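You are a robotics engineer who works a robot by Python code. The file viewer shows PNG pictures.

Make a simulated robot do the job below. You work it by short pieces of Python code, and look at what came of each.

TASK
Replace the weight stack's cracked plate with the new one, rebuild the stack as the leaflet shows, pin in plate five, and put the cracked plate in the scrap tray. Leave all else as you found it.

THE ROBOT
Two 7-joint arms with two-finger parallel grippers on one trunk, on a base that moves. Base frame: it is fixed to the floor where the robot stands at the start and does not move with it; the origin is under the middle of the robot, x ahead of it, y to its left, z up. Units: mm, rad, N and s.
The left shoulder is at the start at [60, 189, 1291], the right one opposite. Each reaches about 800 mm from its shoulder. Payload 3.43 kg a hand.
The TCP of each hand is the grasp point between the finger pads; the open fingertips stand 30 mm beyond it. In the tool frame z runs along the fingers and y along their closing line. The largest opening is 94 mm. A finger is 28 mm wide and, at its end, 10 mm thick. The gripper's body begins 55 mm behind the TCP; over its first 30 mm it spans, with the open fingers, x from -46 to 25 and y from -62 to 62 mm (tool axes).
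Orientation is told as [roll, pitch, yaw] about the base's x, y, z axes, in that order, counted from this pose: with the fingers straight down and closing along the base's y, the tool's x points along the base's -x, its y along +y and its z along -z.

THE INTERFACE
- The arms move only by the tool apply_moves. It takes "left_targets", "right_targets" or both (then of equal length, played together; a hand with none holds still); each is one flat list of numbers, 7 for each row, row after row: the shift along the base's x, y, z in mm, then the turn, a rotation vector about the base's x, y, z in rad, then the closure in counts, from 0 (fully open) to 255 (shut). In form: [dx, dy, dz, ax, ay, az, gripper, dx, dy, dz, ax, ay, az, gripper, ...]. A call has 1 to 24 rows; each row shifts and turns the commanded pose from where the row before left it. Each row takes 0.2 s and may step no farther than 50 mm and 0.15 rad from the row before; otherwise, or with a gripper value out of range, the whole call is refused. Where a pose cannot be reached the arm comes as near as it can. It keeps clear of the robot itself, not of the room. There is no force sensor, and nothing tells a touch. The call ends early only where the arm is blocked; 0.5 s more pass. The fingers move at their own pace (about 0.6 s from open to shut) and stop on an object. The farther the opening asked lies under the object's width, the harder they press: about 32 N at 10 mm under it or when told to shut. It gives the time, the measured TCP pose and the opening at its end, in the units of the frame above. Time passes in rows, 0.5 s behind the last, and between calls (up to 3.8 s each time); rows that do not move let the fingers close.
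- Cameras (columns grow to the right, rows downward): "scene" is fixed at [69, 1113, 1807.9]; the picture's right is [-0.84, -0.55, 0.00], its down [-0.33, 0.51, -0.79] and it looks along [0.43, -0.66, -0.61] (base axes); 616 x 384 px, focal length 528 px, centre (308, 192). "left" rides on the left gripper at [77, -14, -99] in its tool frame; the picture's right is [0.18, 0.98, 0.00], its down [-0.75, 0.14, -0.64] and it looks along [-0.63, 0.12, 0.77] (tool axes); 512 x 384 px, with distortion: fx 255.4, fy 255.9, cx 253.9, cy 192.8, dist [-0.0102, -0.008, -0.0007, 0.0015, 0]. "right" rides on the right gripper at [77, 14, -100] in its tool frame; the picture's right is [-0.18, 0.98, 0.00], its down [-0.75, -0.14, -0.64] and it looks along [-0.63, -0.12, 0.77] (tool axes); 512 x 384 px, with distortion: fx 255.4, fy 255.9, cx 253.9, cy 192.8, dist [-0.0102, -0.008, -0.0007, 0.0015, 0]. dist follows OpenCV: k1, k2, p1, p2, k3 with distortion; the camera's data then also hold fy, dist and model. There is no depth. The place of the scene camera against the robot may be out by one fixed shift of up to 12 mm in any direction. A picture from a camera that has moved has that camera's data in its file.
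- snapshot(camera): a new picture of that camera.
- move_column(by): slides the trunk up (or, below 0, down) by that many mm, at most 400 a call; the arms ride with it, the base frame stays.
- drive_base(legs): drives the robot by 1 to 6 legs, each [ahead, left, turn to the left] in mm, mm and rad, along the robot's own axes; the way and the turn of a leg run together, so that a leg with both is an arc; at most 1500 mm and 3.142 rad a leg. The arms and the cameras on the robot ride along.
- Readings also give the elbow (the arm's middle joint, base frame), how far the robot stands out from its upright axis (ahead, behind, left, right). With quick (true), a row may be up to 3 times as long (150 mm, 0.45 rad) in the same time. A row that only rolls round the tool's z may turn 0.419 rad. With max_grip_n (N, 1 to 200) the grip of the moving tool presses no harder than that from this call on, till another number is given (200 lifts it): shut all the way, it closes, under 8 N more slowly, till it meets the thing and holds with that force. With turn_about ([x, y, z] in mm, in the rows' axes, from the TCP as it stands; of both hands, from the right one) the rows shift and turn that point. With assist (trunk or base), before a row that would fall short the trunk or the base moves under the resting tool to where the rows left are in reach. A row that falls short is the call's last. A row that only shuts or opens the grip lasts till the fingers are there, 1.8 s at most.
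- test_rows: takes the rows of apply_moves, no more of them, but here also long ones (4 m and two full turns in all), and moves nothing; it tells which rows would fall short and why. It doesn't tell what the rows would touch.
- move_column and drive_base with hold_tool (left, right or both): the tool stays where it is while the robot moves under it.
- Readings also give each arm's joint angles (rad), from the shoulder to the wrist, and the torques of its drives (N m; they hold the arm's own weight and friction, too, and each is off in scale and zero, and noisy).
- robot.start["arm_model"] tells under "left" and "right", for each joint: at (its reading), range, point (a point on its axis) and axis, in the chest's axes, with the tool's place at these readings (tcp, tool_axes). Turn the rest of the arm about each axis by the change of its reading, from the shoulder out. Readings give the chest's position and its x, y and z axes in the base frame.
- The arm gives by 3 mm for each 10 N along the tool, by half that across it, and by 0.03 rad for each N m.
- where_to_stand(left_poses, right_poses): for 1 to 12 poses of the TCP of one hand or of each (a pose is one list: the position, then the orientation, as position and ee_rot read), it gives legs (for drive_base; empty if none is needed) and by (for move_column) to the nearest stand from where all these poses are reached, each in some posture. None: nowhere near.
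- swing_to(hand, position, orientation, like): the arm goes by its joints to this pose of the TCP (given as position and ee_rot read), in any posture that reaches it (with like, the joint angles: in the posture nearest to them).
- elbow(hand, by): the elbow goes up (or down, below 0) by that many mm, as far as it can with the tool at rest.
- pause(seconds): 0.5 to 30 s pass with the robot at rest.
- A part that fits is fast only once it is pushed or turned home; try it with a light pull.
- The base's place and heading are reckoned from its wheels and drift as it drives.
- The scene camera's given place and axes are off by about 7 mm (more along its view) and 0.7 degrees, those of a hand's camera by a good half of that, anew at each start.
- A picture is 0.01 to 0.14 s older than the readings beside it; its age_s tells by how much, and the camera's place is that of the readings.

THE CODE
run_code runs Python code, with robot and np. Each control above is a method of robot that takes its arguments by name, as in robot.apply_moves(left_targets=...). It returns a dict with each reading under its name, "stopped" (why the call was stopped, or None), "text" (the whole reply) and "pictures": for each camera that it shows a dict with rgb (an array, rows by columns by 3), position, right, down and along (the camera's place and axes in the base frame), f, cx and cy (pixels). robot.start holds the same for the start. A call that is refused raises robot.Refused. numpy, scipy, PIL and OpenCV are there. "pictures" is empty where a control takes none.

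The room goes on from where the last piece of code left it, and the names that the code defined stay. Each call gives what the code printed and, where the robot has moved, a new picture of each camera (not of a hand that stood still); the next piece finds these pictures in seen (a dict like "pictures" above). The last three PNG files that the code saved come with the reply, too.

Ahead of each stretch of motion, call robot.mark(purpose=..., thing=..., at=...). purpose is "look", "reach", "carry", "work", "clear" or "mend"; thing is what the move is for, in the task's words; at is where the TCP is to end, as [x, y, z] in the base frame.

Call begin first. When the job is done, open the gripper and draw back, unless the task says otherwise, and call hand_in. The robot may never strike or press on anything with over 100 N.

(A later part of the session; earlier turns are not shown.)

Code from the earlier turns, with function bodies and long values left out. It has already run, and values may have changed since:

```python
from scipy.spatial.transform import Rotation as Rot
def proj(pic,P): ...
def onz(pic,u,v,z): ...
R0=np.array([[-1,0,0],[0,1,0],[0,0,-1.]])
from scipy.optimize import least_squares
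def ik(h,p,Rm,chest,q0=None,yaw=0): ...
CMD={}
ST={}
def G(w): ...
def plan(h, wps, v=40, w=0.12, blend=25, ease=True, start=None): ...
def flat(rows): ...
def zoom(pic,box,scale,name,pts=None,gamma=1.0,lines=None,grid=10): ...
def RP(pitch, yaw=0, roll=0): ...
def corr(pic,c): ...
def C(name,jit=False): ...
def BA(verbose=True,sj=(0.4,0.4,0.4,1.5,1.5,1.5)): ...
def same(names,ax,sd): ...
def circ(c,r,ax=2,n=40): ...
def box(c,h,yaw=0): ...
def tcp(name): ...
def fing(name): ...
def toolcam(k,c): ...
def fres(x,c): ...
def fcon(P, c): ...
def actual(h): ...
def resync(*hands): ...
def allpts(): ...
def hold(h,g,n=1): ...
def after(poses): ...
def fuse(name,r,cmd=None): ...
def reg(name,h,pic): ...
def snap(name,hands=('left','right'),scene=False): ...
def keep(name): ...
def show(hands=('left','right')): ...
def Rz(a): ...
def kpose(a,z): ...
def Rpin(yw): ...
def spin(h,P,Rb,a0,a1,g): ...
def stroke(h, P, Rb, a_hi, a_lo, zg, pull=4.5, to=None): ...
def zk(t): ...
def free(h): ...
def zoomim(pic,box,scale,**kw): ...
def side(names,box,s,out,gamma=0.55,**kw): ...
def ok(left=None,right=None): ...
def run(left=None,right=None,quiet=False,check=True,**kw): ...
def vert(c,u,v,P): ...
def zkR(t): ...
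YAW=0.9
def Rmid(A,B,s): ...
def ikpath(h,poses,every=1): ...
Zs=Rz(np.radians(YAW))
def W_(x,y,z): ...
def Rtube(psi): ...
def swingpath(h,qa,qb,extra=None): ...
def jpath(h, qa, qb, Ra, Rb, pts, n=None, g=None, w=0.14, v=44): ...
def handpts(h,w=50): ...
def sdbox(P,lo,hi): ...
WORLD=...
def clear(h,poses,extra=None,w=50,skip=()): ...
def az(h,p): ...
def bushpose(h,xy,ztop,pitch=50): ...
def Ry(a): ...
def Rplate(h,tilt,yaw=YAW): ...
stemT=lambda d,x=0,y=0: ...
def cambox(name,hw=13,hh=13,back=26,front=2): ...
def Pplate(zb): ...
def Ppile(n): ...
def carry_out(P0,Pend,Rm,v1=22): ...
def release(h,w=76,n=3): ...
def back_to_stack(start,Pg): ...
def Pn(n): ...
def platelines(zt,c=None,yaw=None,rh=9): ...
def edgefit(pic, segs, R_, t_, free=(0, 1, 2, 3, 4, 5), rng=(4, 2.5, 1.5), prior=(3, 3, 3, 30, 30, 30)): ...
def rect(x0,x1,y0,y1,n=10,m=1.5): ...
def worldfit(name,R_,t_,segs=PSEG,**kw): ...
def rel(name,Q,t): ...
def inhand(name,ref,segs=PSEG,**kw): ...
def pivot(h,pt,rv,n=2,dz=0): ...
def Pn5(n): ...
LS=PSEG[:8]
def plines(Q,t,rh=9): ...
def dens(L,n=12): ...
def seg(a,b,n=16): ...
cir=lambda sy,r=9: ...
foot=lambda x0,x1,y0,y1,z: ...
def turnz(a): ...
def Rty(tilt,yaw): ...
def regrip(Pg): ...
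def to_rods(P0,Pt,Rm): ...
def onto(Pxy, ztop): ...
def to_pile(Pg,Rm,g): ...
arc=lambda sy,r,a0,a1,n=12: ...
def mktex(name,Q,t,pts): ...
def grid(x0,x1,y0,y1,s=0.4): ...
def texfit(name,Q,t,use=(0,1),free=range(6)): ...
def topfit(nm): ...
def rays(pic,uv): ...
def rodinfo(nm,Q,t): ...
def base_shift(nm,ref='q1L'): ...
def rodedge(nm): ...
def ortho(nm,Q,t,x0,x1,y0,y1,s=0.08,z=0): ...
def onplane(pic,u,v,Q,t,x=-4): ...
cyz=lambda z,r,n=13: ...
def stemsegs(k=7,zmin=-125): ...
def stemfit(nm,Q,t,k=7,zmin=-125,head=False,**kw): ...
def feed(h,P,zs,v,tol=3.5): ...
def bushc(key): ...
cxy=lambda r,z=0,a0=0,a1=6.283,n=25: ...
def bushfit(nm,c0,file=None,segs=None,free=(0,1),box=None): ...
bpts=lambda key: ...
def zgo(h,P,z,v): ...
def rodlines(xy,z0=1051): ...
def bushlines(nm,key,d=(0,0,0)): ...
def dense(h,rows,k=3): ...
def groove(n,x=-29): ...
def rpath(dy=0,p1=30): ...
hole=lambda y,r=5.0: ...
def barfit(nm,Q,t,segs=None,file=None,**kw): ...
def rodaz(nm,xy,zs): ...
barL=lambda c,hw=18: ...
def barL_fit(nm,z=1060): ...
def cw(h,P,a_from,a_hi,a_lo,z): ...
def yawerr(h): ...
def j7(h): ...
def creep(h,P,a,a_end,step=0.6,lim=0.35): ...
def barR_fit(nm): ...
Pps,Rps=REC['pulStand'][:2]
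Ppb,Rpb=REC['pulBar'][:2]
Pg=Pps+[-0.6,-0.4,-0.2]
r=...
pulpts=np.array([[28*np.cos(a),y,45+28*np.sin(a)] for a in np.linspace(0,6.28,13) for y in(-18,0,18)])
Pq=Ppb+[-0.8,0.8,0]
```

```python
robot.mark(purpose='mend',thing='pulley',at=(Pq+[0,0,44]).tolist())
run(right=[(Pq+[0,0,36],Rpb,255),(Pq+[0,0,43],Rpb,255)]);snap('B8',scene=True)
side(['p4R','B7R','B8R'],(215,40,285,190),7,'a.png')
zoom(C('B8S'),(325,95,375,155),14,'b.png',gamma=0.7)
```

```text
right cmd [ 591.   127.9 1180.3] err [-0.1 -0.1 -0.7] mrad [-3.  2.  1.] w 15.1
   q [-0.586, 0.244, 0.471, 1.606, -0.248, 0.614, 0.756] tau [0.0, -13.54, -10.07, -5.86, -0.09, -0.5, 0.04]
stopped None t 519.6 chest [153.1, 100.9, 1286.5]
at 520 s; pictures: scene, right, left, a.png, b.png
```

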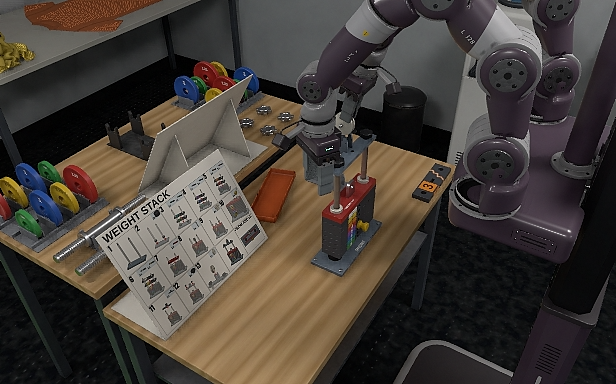

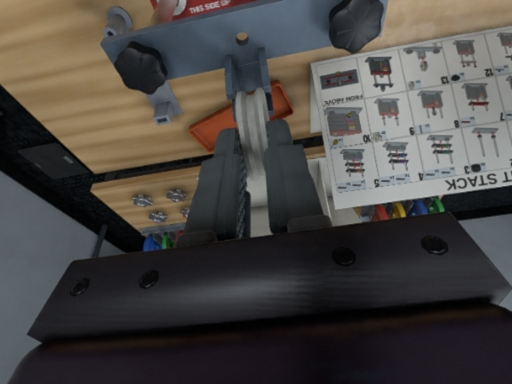

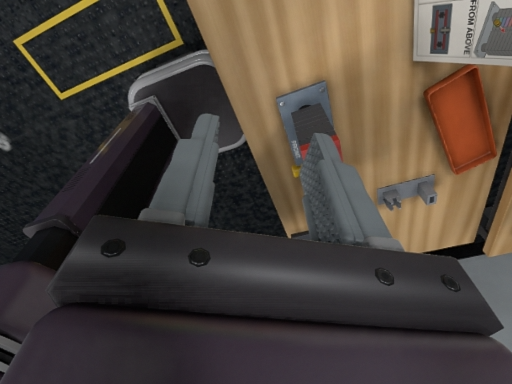

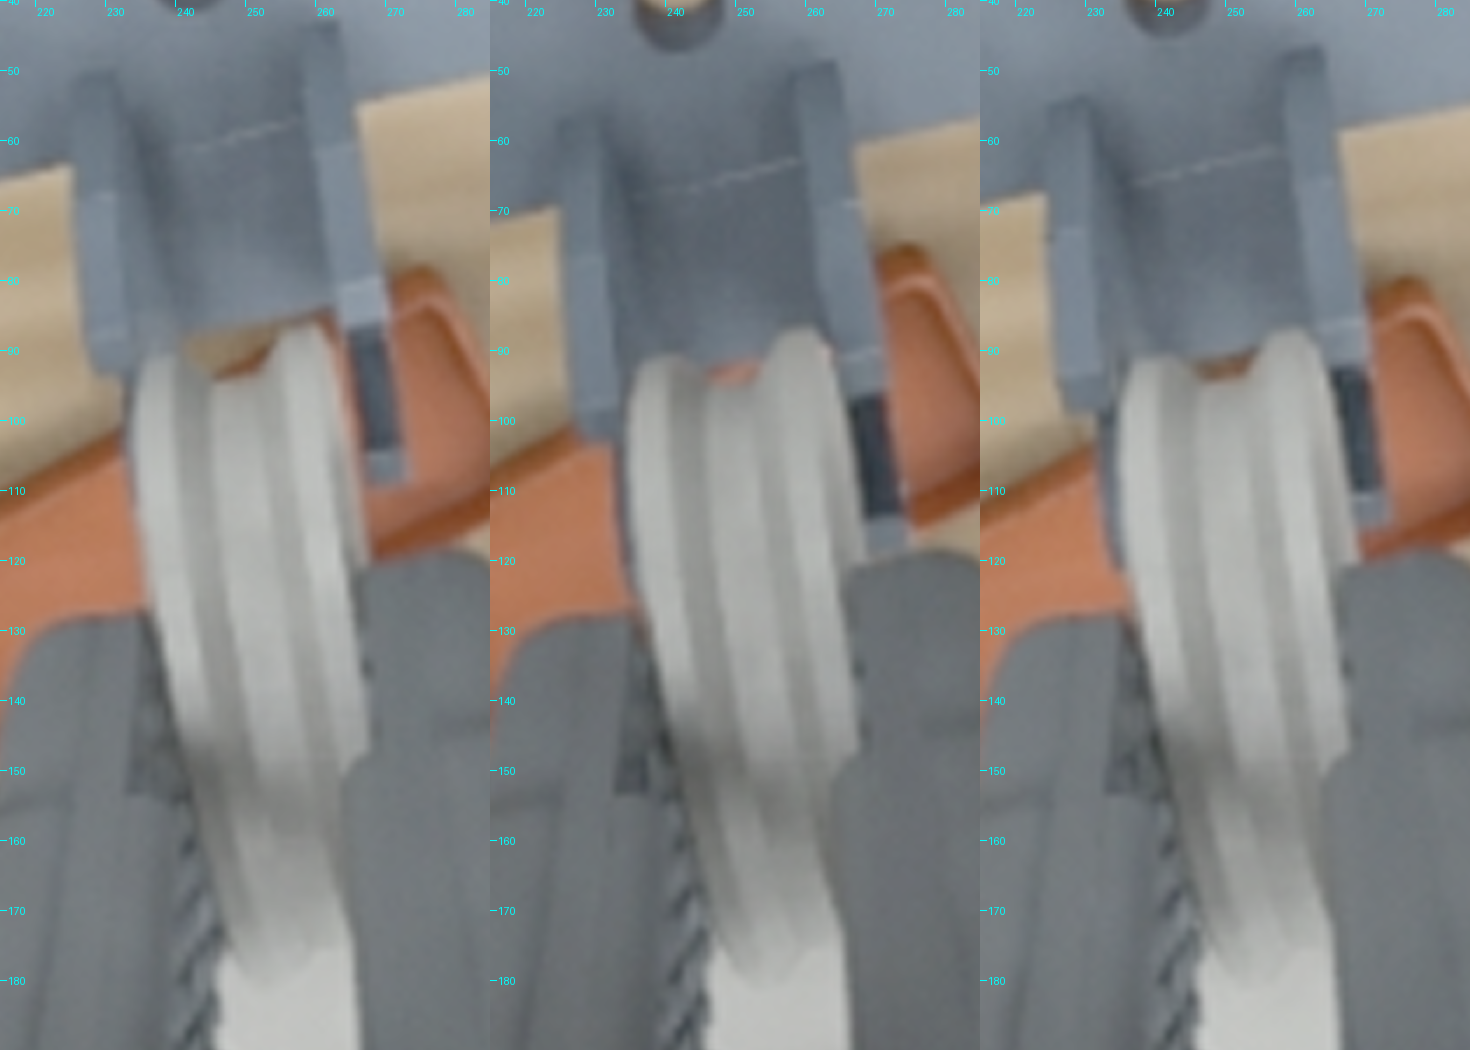

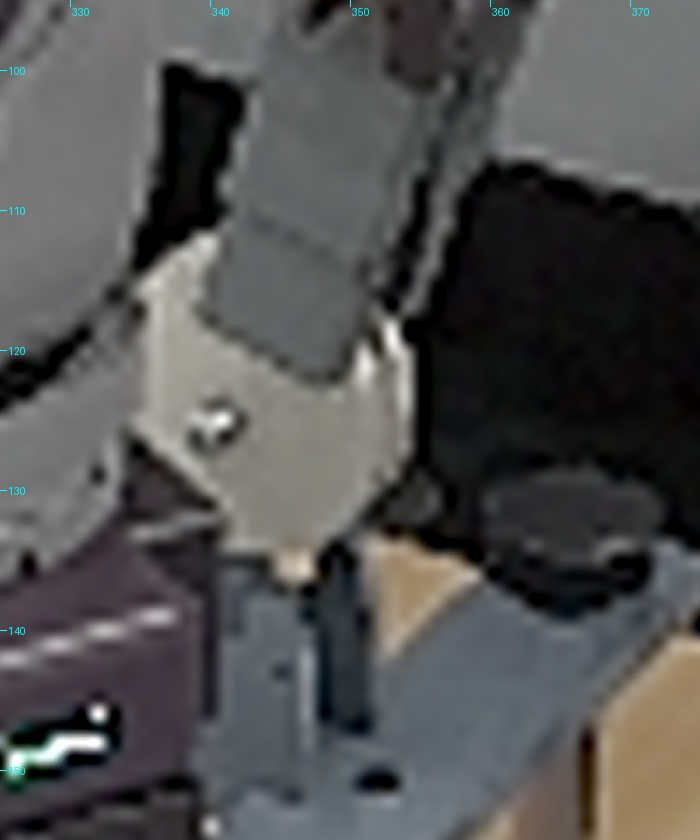

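```python
def st(P): return (Zs.T@(np.array(P)-W_(0,0,0))).round(2)
pic=C('B8R')
print('hole',st(onz(pic,241.5,39,1060)))
for nme,(u,v) in dict(Lout=(225.8,93.5),Lin=(232,92.5),Rin=(263,87),Rout=(269.5,85.3),Rback_out=(273,110),Rback_in=(267.3,111)).items(): print(nme,st(onz(pic,u,v,1106)))
for nme,(u,v) in dict(Lout=(224.5,54.5),Lin=(230.5,53.5),Rin=(258.2,47.5),Rout=(264,46.5)).items(): print('foot',nme,st(onz(pic,u,v,1060)))
def wheel(Rw,w,a0=0,a1=6.283,n=60): return [np.array([[Rw*np.cos(a),s*w/2,Rw*np.sin(a)] for a in np.linspace(a0,a1,n)]) for s in(-1,1)]
p,Rm=tcp('B8R');print(p)
best=[]
c0=p+[14.5,0,-44]
zoom(pic,(215,70,285,190),8,'a.png',lines=[s@Zs.T+c0 for s in wheel(28,16)],gamma=0.8)
zoom(C('B4R'),(220,35,290,140),8,'b.png',lines=[s@Zs.T+Pps+[14.5,0,-44] for s in wheel(28,16)],gamma=0.8)
```

```text
hole [  -0.35   -1.   1060.  ]
Lout [  10.41  -14.92 1106.  ]
Lin [  10.56  -10.8  1106.  ]
Rin [  10.96    9.57 1106.  ]
Rout [  10.66   13.82 1106.  ]
Rback_out [  29.85   13.84 1106.  ]
Rback_in [  29.81    9.81 1106.  ]
foot Lout [   7.75  -15.8  1060.  ]
foot Lin [   7.96  -11.23 1060.  ]
foot Rin [   7.9     9.82 1060.  ]
foot Rout [   8.07   14.13 1060.  ]
[ 590.93  127.87 1179.53]
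at 520 s; pictures: a.png, b.png
```

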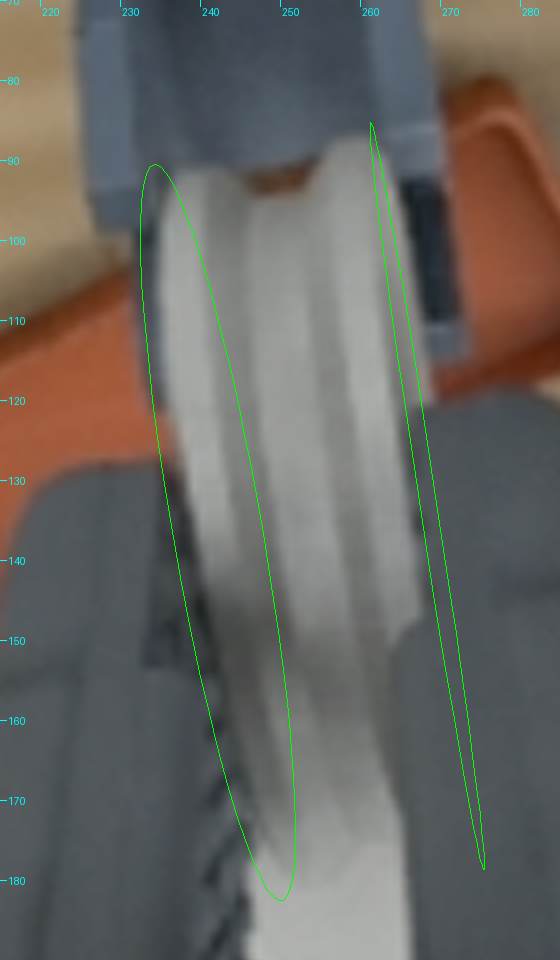

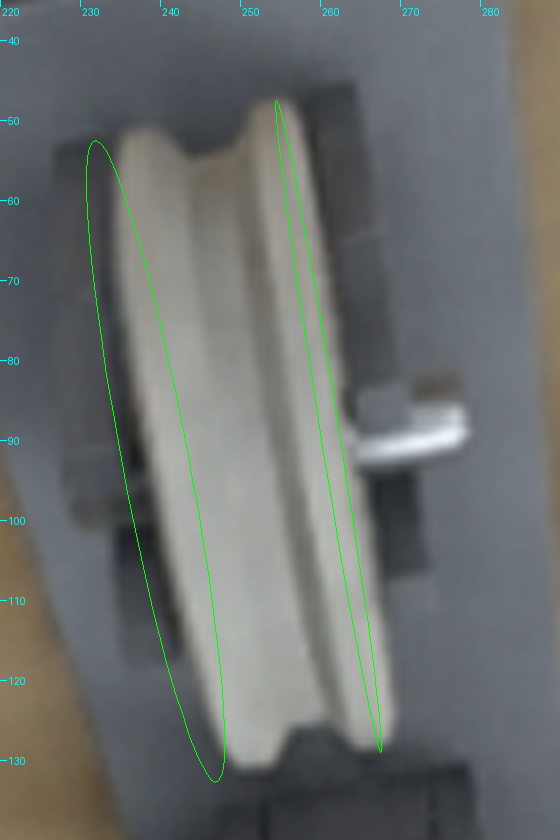

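```python
Pq=Pq+[0,-2.2,0]
run(right=[(Pq+[0,0,43],Rpb,255),(Pq+[0,0,41],Rpb,255)]);snap('B9',hands=('right',))
p,Rm=tcp('B9R');print('wheel y',st(p+[14.5,0,-44])[1]+0.8,'hole',st(onz(C('B9R'),244,40,1060)))
side(['B8R','B9R'],(215,25,285,130),9,'a.png')
```

```text
right cmd [ 591.   125.7 1178.3] err [-0.2  0.8  0.7] mrad [-3.  2.  2.] w 15.1
   q [-0.583, 0.243, 0.475, 1.609, -0.248, 0.607, 0.754] tau [0.58, -13.72, -10.2, -5.9, -0.06, -0.51, -0.02]
stopped None t 520.4 chest [153.0, 100.9, 1286.7]
wheel y 0.55 hole [   0.31   -0.65 1060.  ]
at 520 s; pictures: scene, a.png
```

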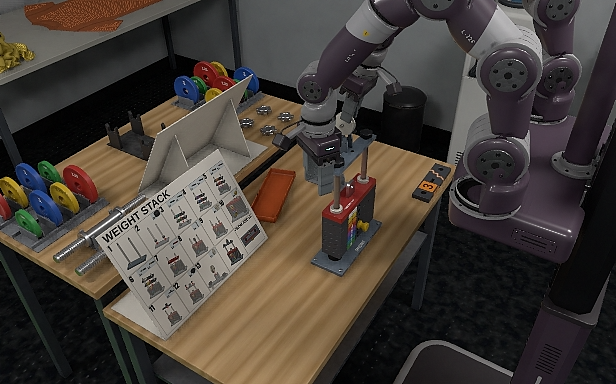

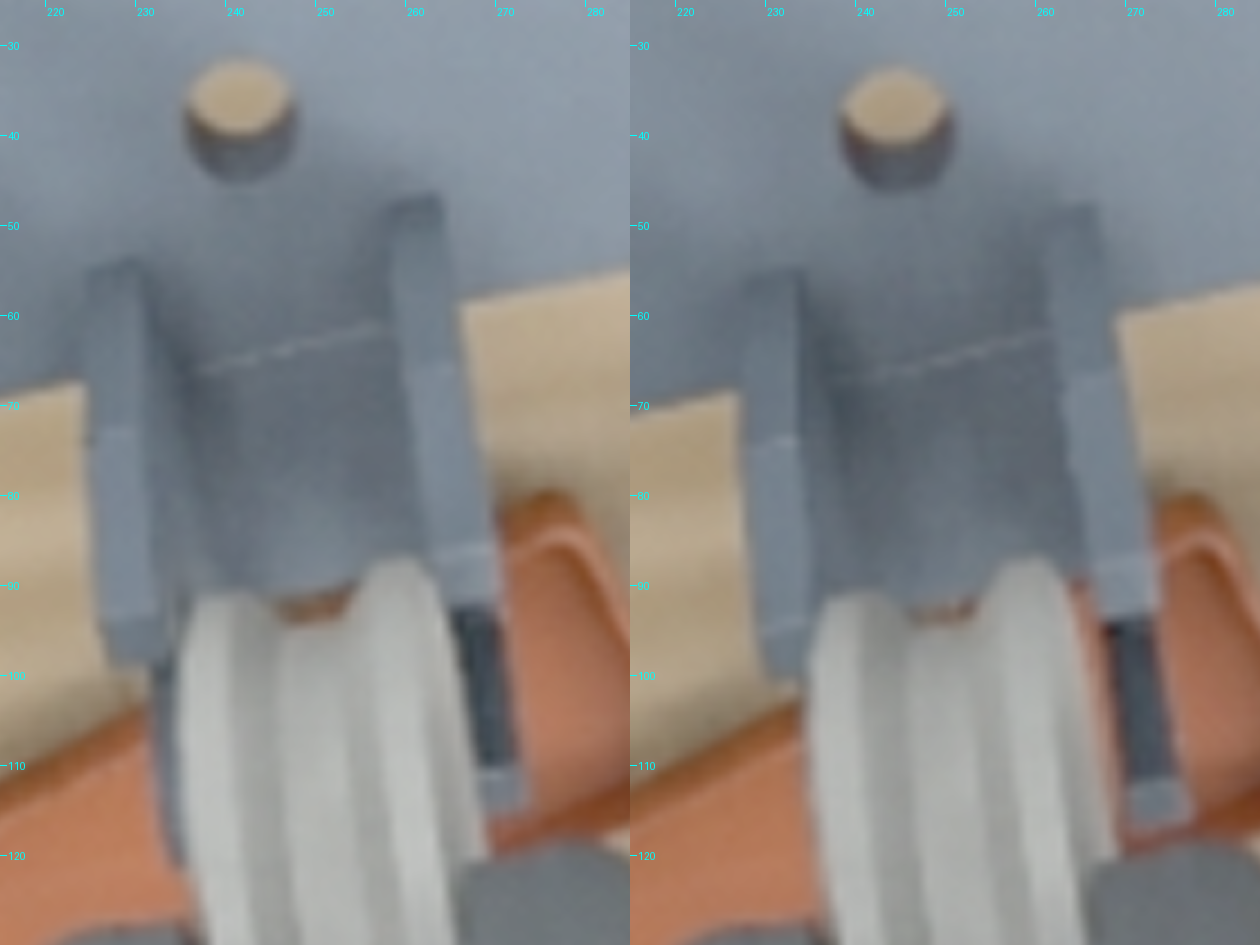

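```python
Pq=Pq+[0,-0.5,0]
robot.mark(purpose='carry',thing='pulley',at=Pq.tolist())
good=feed('right',Pq,[Ppb[2]+34,Ppb[2]+22,Ppb[2]+13,Ppb[2]+6],[3.5,6,4.5,3.5],tol=3.2)
snap('C0',hands=('right',),scene=True)
side(['pulGR','C0R'],(200,30,310,190),5,'a.png')
```

```text
z 1171.3 err [0.2 0.7 0.5] tau [0.64, -12.83, -10.54, -6.31, 0.04, -0.31, -0.05]
z 1159.3 err [0.2 1.3 0.9] tau [0.17, -13.82, -10.32, -5.5, -0.02, -0.48, 0.0]
z 1150.3 err [1.5 0.5 0.3] tau [0.12, -13.06, -10.52, -6.11, 0.02, -0.27, 0.0]
z 1143.3 err [-0.6 -0.3  0.6] tau [0.85, -13.31, -10.87, -6.63, -0.12, -0.65, -0.06]
at 524 s; pictures: scene, right, a.png
```

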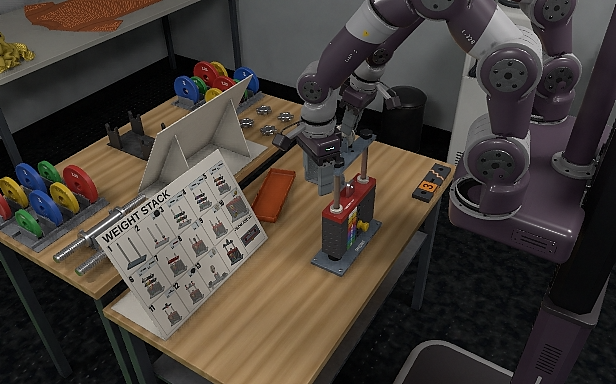

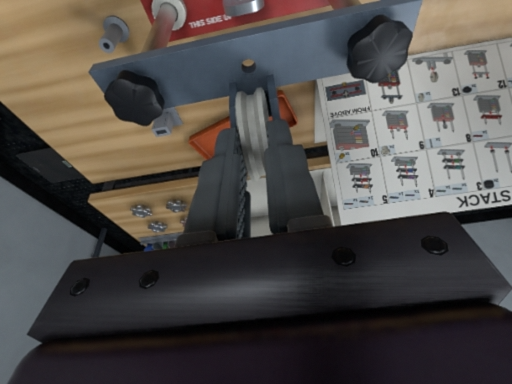

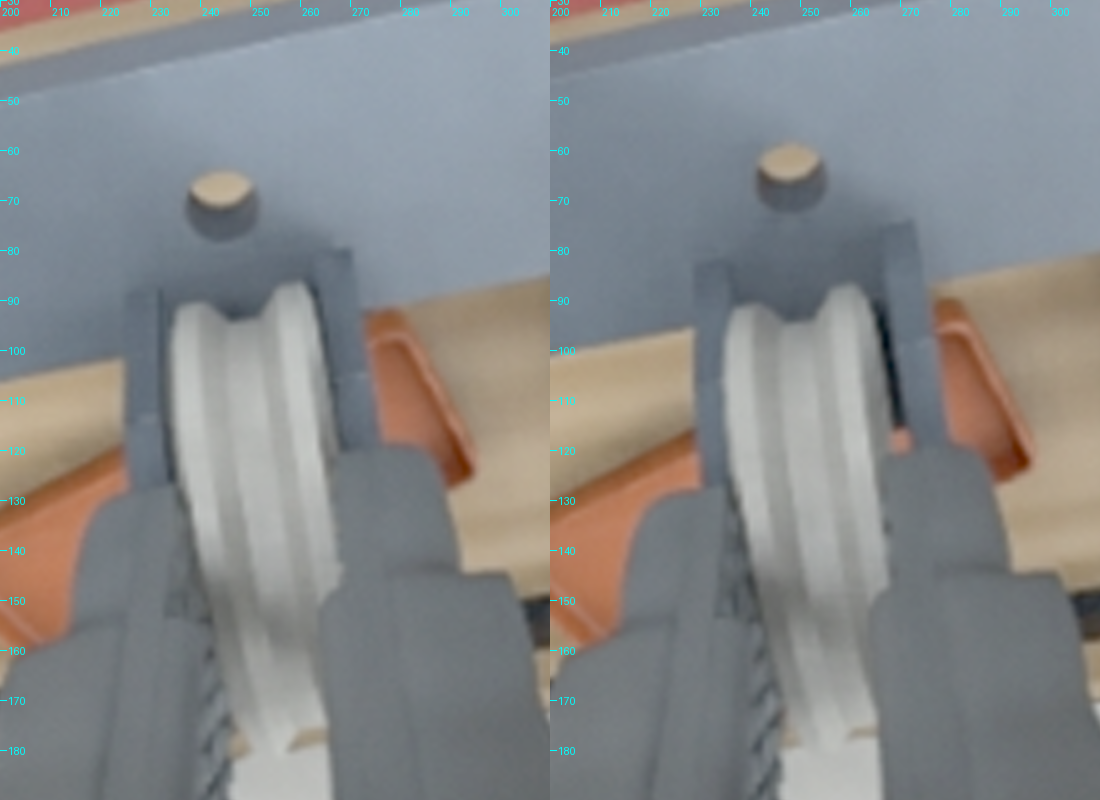

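```python
good=feed('right',Pq+[0,0.5,0],[Ppb[2]-1.3],[2.5],tol=3.5)
snap('C1',hands=('right',),scene=True);print(actual('right')[0])
side(['pulGR','C1R'],(200,30,310,190),5,'a.png')
```

```text
z 1136.0 err [-0.3  0.5  1.7] tau [0.34, -13.17, -10.19, -6.87, -0.22, -1.17, -0.05]
[ 590.67  126.26 1137.64]
at 524 s; pictures: scene, right, a.png
```

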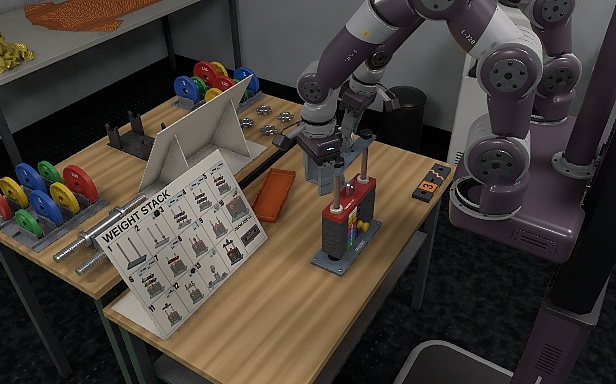

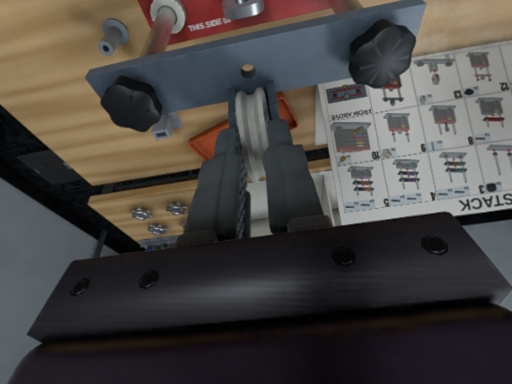

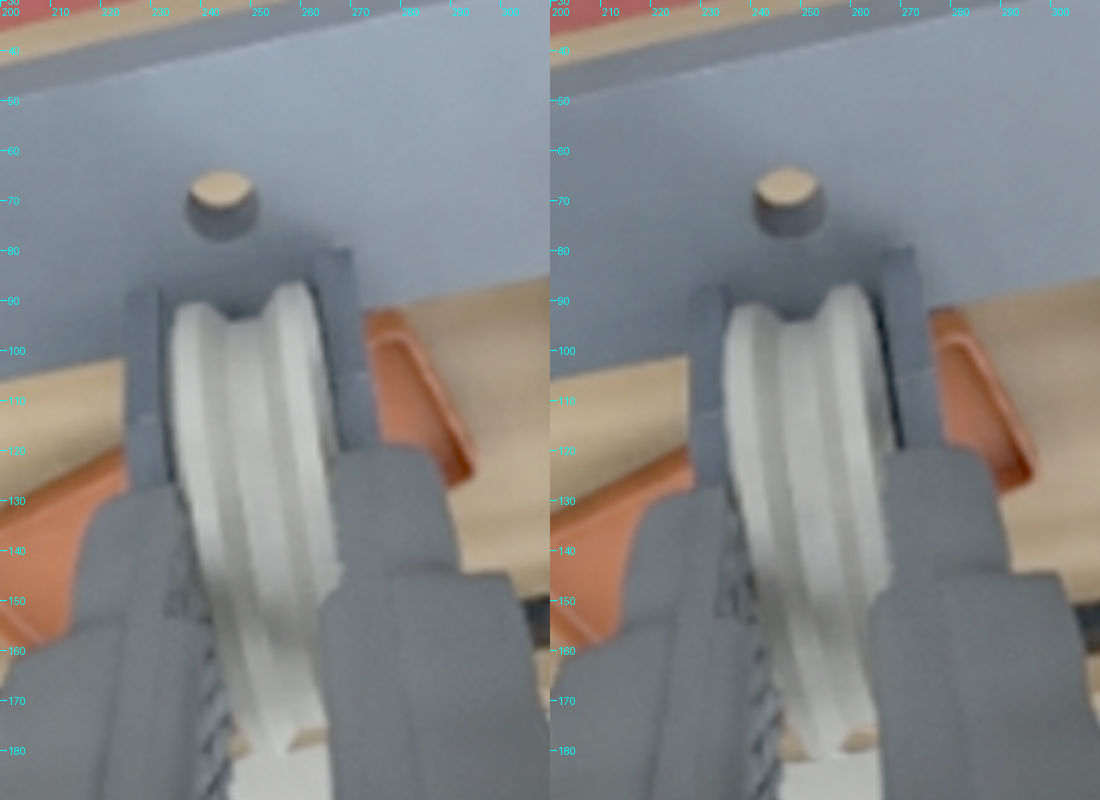

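```python
c=CMD['right']
r0=[(c[0]+[0,0,1],c[1],G(40))]*2
RR=r0+plan('right',[(c[0]-12*c[1][:,2]+[0,0,42],)],v=20,ease=False,start=after(r0))
robot.mark(purpose='clear',thing='pulley',at=RR[-1][0].tolist())
run(right=RR);snap('C2',scene=True)
zoom(C('C2R'),(170,10,330,170),6,'a.png',gamma=0.8)
zoom(C('C2L'),(410,50,512,185),7,'b.png',gamma=0.8)
zoom(C('C2S'),(240,160,305,230),13,'c.png',gamma=0.8)
```

```text
right cmd [ 587.9  125.7 1189.6] err [-0.1  0.2  0.8] mrad [-1. -0.  0.] w 39.9
   q [-0.586, 0.218, 0.466, 1.618, -0.241, 0.63, 0.749] tau [0.24, -11.92, -10.19, -6.24, -0.02, -0.25, -0.01]
stopped None t 525.9 chest [153.2, 100.3, 1287.3]
at 526 s; pictures: scene, right, a.png, b.png, c.png
```

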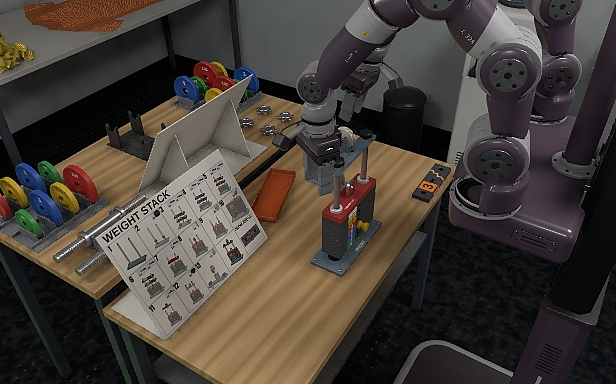

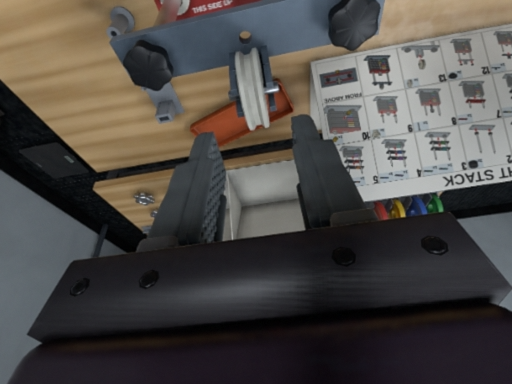

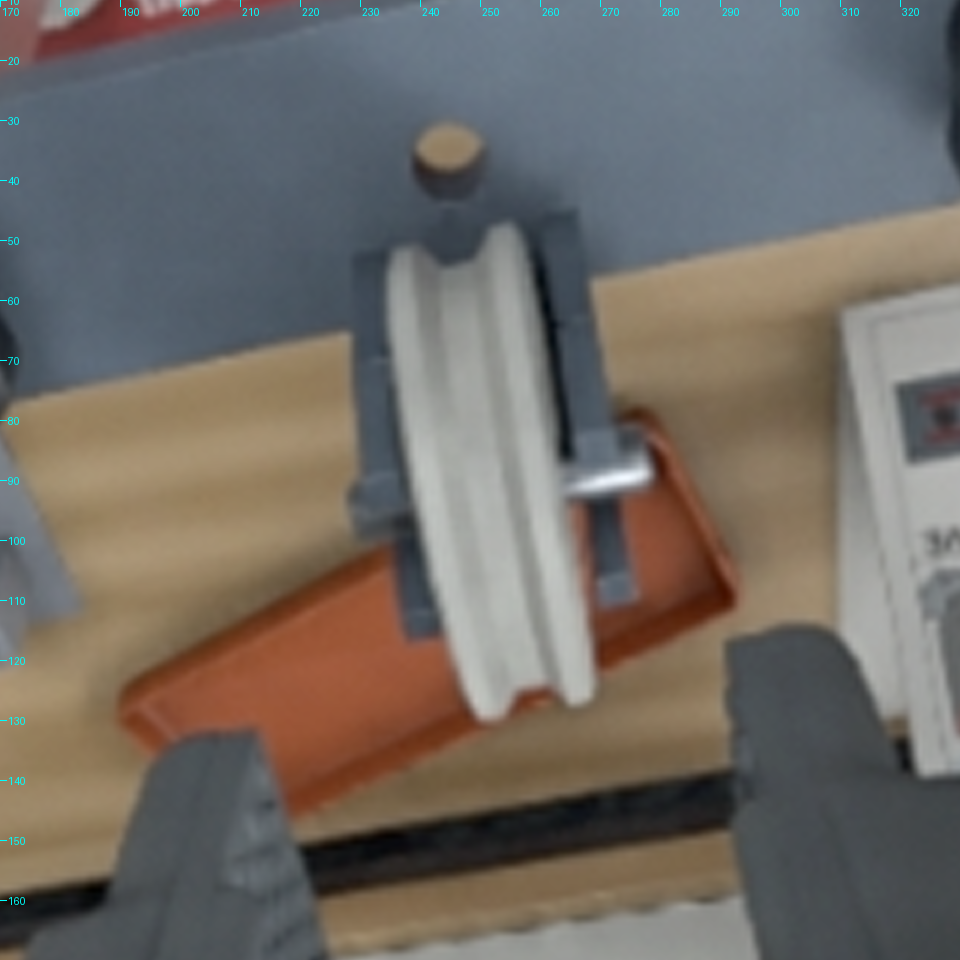

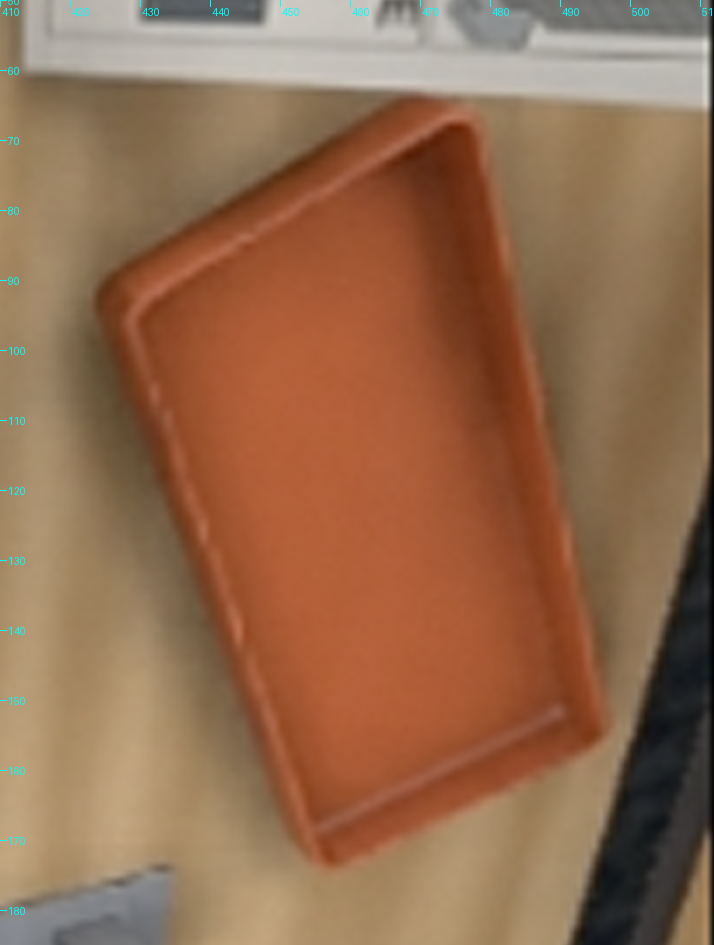

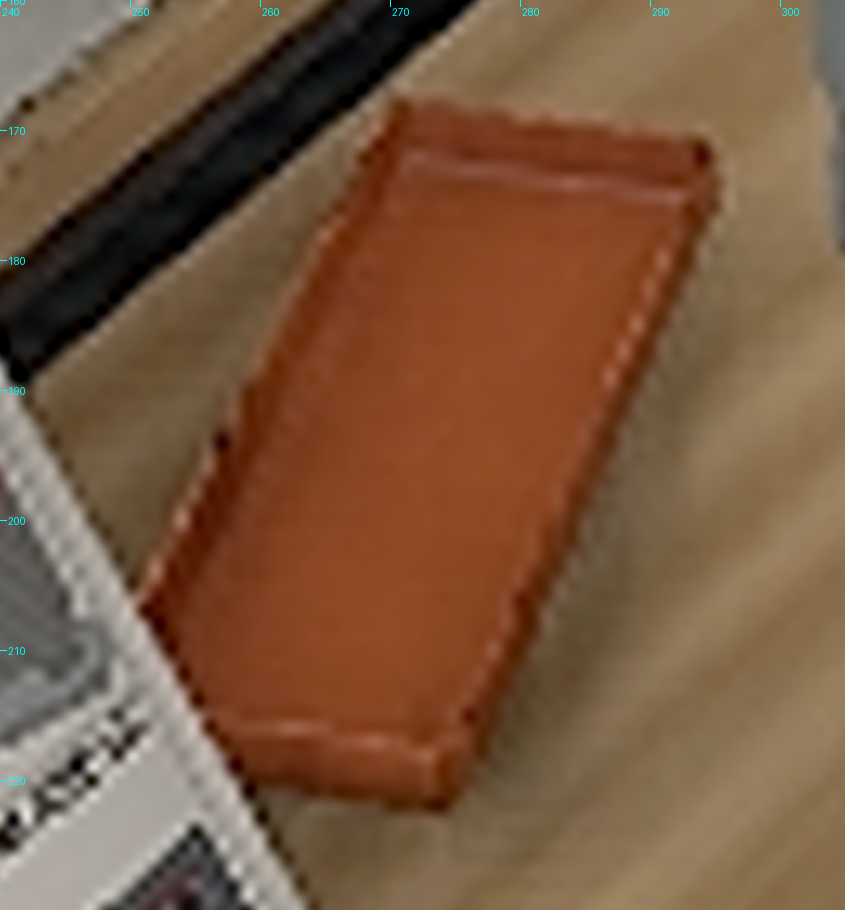

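```python
obs=[('C2L','A',428,94.5),('C2L','B',478.5,66),('C2L','C',497.3,155.3),('C2L','D',456,174.6),('C2S','C',270,167.2),('C2S','D',295.3,171.2),('C2S','A',274.7,218),('x7R','D',278.5,67),('x7R','C',304,115),('x8R','A',277,78),('x8R','B',296.3,108),('C2R','D',189,129.5),('C2R','B',293.5,110.7)]
sg=dict(A=(-1,1),B=(1,1),C=(1,-1),D=(-1,-1))
def trayP(x,k,dz=0,ins=0): return np.r_[x[:2],741+x[5]+dz]+Rz(x[2])@[sg[k][0]*(x[3]/2-ins),sg[k][1]*(x[4]/2-ins),0]
s=least_squares(lambda x:np.concatenate([np.ravel(proj(C(n_),trayP(x,k)))-[u,v] for n_,k,u,v in obs]),[885,65,0.33,88,245,22],loss='soft_l1');TR=s.x;print(TR.round(2),s.fun.round(1))
def traylines(x,dz=0,ins=0): return dens([np.array([trayP(x,k,dz,ins) for k in 'ABCDA'])])
zoom(C('x7R'),(265,0,512,130),5,'a.png',lines=traylines(TR)+traylines(TR,-TR[5]+2,3),gamma=0.8)
zoom(C('C2L'),(410,50,512,185),6,'b.png',lines=traylines(TR)+traylines(TR,-TR[5]+2,3),gamma=0.8)
zoom(C('x7R'),(265,0,512,130),5,'c.png',gamma=0.8)
```

```text
[895.22  63.8    0.34  87.35 245.4   19.91] [ 0.6  0.5 -0.4 -0.5 -0.6  0.4  0.1  0.1 -0.4  0.5 -0.8 -0.1 -0.6 -0.4 -0.4 -0.5  0.6  2.5  1.2 -0.6 -2.3 -1.5 -0.1 -0.1 -0.2  0.9]
at 526 s; pictures: a.png, b.png, c.png
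```

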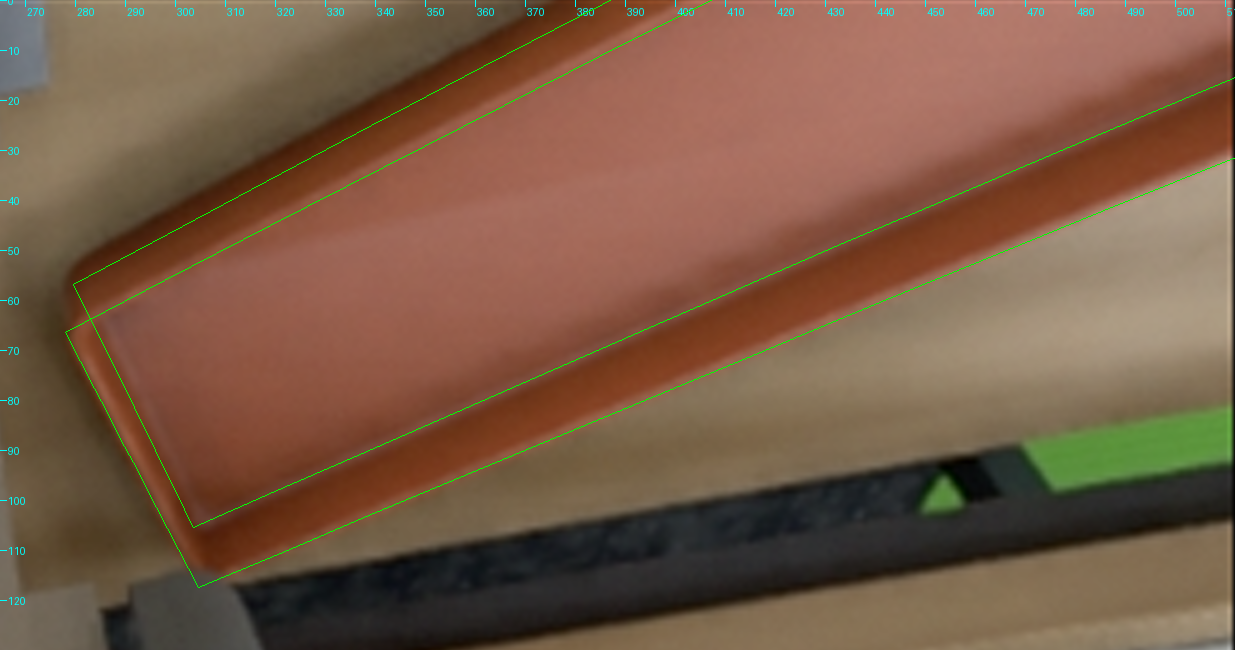

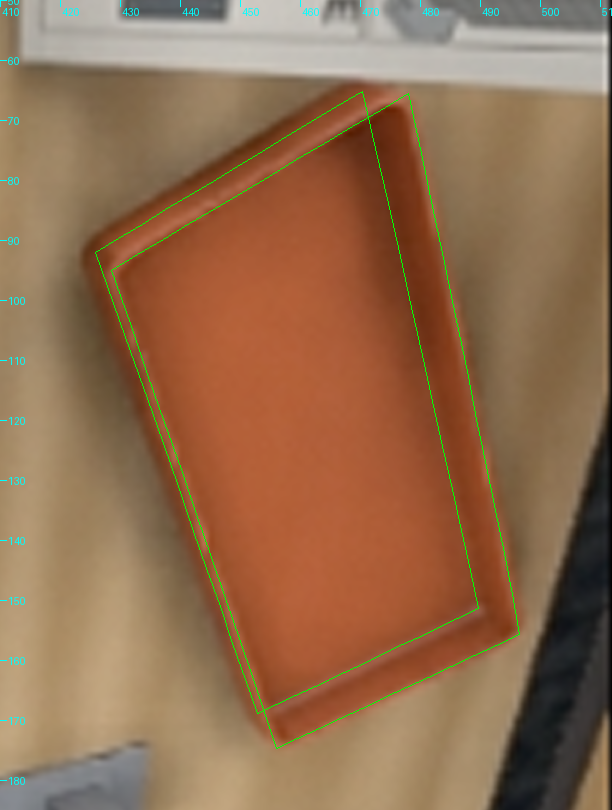

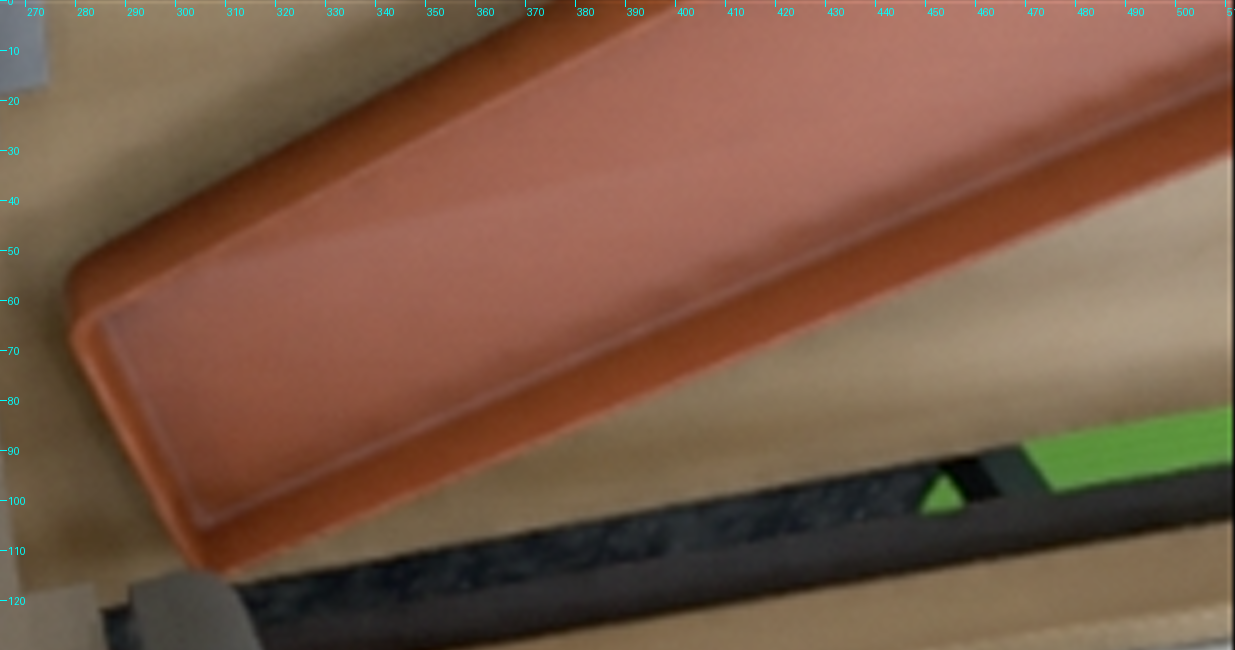

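```python
CS3=LS+[seg([29,-20,0],[29,90,0],30),seg([-29,-60,0],[-29,90,0],30),cir(75)]
Qc,tc,rms,n=worldfit('v1R',Zs,np.array([487.5,-270.3,757.5]),segs=CS3);print(tc,1000*Rot.from_matrix(Zs.T@Qc).as_rotvec(),rms,n)
Rc=Rz(np.radians(YAW)+np.pi/2)@R0;Pc=np.r_[tc[:2],757.5+18.5]
c=CMD['right']
RR=plan('right',[([560,-20,1195],RP(8,22)),([510,-240,980],RP(1,78)),(Pc+[0,0,100],Rc,G(72)),(Pc+[0,0,38],)],v=40,w=0.14,blend=40)
WORLD['pul']=([576,112,1060],[636,142,1123]);WORLD.pop('pulley',None);WORLD['stand']=([700,-116,741],[840,-75,797])
ikpath('right',RR,2);clear('right',dense('right',RR),w=50);print(ok(None,RR+plan('right',[(Pc,)],v=10,start=after(RR))))
print(ST['stands out'],ST['robot x, y, heading'],ST['trunk travel left (down, up)'])
```

```text
[ 488.51 -269.69  757.95] [-2.98 11.36 -0.81] 0.38 153
1 [ 584.  106. 1190.] [-0.54  0.19  0.47  1.66 -0.2   0.61  0.62] 0.0 cam [ 472.  113. 1274.]
3 [ 569.   28. 1193.] [-0.33  0.07  0.49  1.8  -0.03  0.6   0.08] 0.0 cam [ 464.   15. 1284.]
5 [ 555.  -41. 1174.] [-0.11  0.04  0.53  1.87  0.07  0.58 -0.43] 0.0 cam [ 459.  -75. 1270.]
7 [ 542.  -98. 1119.] [ 0.06  0.1   0.64  1.88  0.14  0.45 -0.91] 0.0 cam [ 459. -151. 1218.]
9 [ 530. -154. 1064.] [ 0.24  0.21  0.74  1.8   0.16  0.35 -1.37] 0.0 cam [ 464. -223. 1167.]
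11 [ 517. -210. 1009.] [ 0.4   0.37  0.81  1.68  0.12  0.28 -1.74] 0.0 cam [ 472. -291. 1115.]
13 [ 503. -250.  945.] [ 0.51  0.57  0.86  1.52  0.05  0.19 -2.  ] 0.0 cam [ 477. -336. 1053.]
15 [ 489. -268.  869.] [ 0.57  0.83  0.88  1.34 -0.01  0.1  -2.15] 0.0 cam [ 476. -356.  978.]
17 [ 489. -270.  814.] [ 0.58  1.04  0.85  1.19 -0.01  0.07 -2.15] 0.0 cam [ 475. -357.  923.]
clearance {'pul': (34.3, 1), 'crack': (26.0, 51)}
True
[465.0, 249.0, 371.0, 279.0] [150.8, 100.4, 0.002] [-860.0, 130.0]
at 526 s; pictures: scene
```

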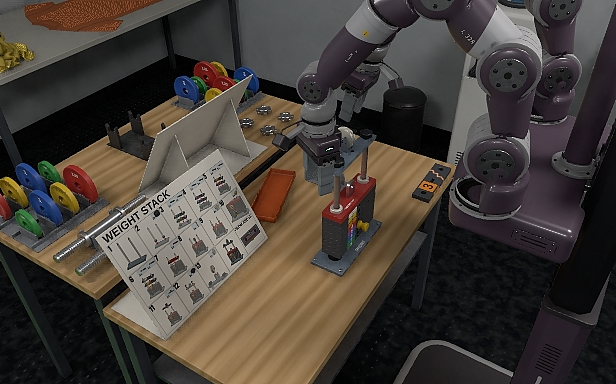

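```python
robot.mark(purpose='reach',thing='cracked plate',at=Pc.tolist())
run(right=RR);snap('C3',hands=('right',),scene=True)
Qc,tc,rms,n=worldfit('C3R',Zs,tc,segs=CS3);print(tc,1000*Rot.from_matrix(Zs.T@Qc).as_rotvec(),rms,n)
p,Rm=tcp('C3R');print('tips',(Zs.T@(p+30*Rm[:,2]-tc)).round(2))
```

```text
right cmd [ 488.5 -269.7  814. ] err [-1.3  0.6  1.5] mrad [ 3. -2.  4.] w 72.5
   q [0.581, 1.019, 0.862, 1.196, 0.066, 0.063, -2.236] tau [0.45, -15.4, -6.85, -1.04, 0.1, -0.14, -0.07]
stopped None t 530.5 chest [152.9, 97.2, 1287.6]
[ 487.5  -269.3   756.66] [-0.06  1.98 -0.38] 0.36 154
tips [-0.27  0.33 28.79]
at 530 s; pictures: scene, right
```

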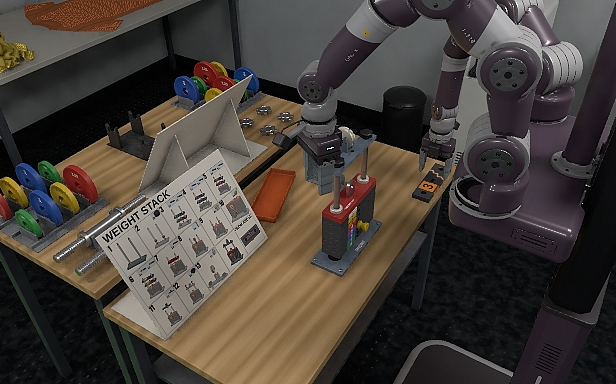

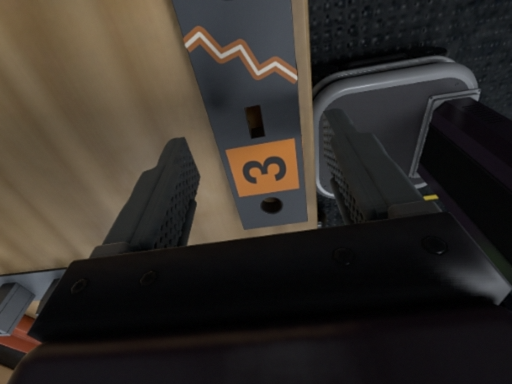

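```python
Pg=CMD['right'][0]+[0.1,-0.3,-39.3]
r=plan('right',[(Pg+[0,0,10],None,G(69))],v=15,ease=False);r+=plan('right',[(Pg,)],v=5,ease=False,start=after(r));r+=[(Pg,Rc,255)]*3
run(right=r);snap('C4',hands=('right',))
Q,t,rms,n=worldfit('C4R',Qc,tc,segs=LS+[seg([-29,-45,0],[-29,-22,0],12),seg([29,-55,0],[29,-22,0],12)],free=(0,1,2,5));REFC=rel('C4R',Q,t);print(t,REFC[1],rms)
Rt=Rz(TR[2]+np.pi/2)@R0;Ptray=np.array([894.3,64,741+3+16+19.3])
robot.mark(purpose='carry',thing='cracked plate',at=Ptray.tolist())
if abs(ST['right_grip_width']-58.5)<3:
    r=plan('right',[(Pg+[0,0,12],)],v=8,ease=False)
    r+=plan('right',[(Pg+[0,0,60],),([540,-215,890],Rt)],v=25,w=0.08,blend=25,start=after(r))
    run(right=r);snap('C5',hands=('right',),scene=True)
    inhand('C5R',REFC,segs=LS+[seg([-29,-45,0],[-29,-22,0],12),seg([29,-55,0],[29,-22,0],12)],free=(0,1,2,5))
ch=np.array(ST['chest position'])
for d in(140,160,180,200):
    print(d,ik('right',Ptray,Rt,ch+[d,0,0],q0=np.array([-0.3,1.6,0.3,0.6,0,0.6,-1.6])))
print(robot.where_to_stand(right_poses=[list(Ptray)+[0,0,float(TR[2]+np.pi/2)],list(Ptray+[0,0,100])+[0,0,float(TR[2]+np.pi/2)]])['text'])
```

```text
right cmd [ 488.6 -270.   774.7] err [-0.8 -0.1  1. ] mrad [ 5. -1.  0.] w 57.7
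   q [0.581, 1.182, 0.822, 1.072, 0.056, 0.07, -2.224] tau [-0.26, -15.52, -7.63, -0.82, -0.48, -0.01, 0.6]
stopped None t 532.5 chest [152.5, 97.0, 1287.6]
[ 487.92 -269.4   755.93] [-0.61 -0.1  19.79] 0.47
right cmd [ 540. -215.  890.] err [1.6 0.1 1.2] mrad [-2.  1.  2.] w 57.7
   q [0.361, 0.784, 0.831, 1.358, -0.012, 0.168, -2.262] tau [0.73, -19.96, -10.85, -3.26, 0.09, -0.16, -0.02]
stopped None t 534.9 chest [154.7, 98.6, 1287.7]
C5R shift in plate axes [ 0.01  0.38 -0.32] turn mrad [ 0. -0.  1.] | world [ 541.4 -213.9  871.1] [ -7.   4. 327.] rms 0.42 96
140 (array([-0.28,  2.09, -0.21,  0.34, -0.  ,  0.82, -1.63]), np.float64(34.126982981404055))
160 (array([-0.29,  2.09, -0.21,  0.34, -0.  ,  0.85, -1.62]), np.float64(21.365440249854256))
180 (array([-0.3 ,  2.1 , -0.21,  0.34, -0.  ,  0.88, -1.61]), np.float64(8.816899193767208))
200 (array([-0.31,  1.91,  0.03,  0.4 , -0.  ,  0.8 , -1.6 ]), np.float64(0.0021125425334657002))
legs: [[150.0, 0.0, 0.0], [0.0, 0.0, 0.524]]
by: -200.0
at 535 s; pictures: scene, right
```

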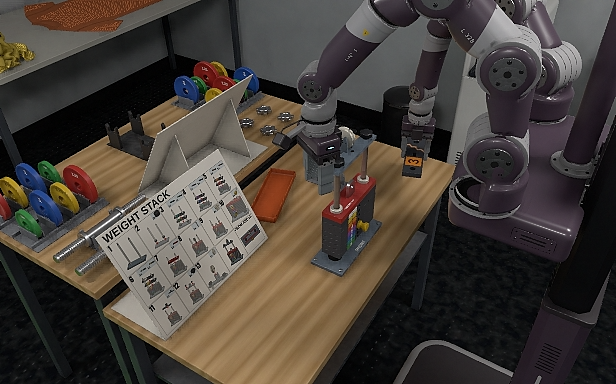

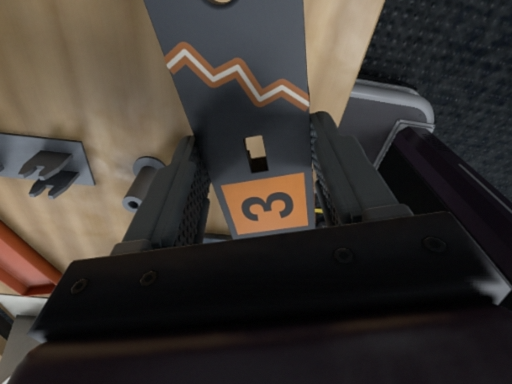

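```python
cs=C('C5S')
def vl(x,y,z0,z1): return np.array([[x,y,z] for z in np.linspace(z0,z1,12)])
def hl(x,z,y0,y1): return np.array([[x,y,z] for y in np.linspace(y0,y1,12)])
zoom(cs,(400,100,616,384),3.5,'a.png',gamma=0.6,grid=20)
zoom(C('C2L'),(0,0,260,290),3.5,'b.png',gamma=0.5,grid=20)
zoom(C('C3R'),(290,30,512,260),4,'c.png',gamma=0.5,grid=20)
```

```text
at 535 s; pictures: a.png, b.png, c.png
```

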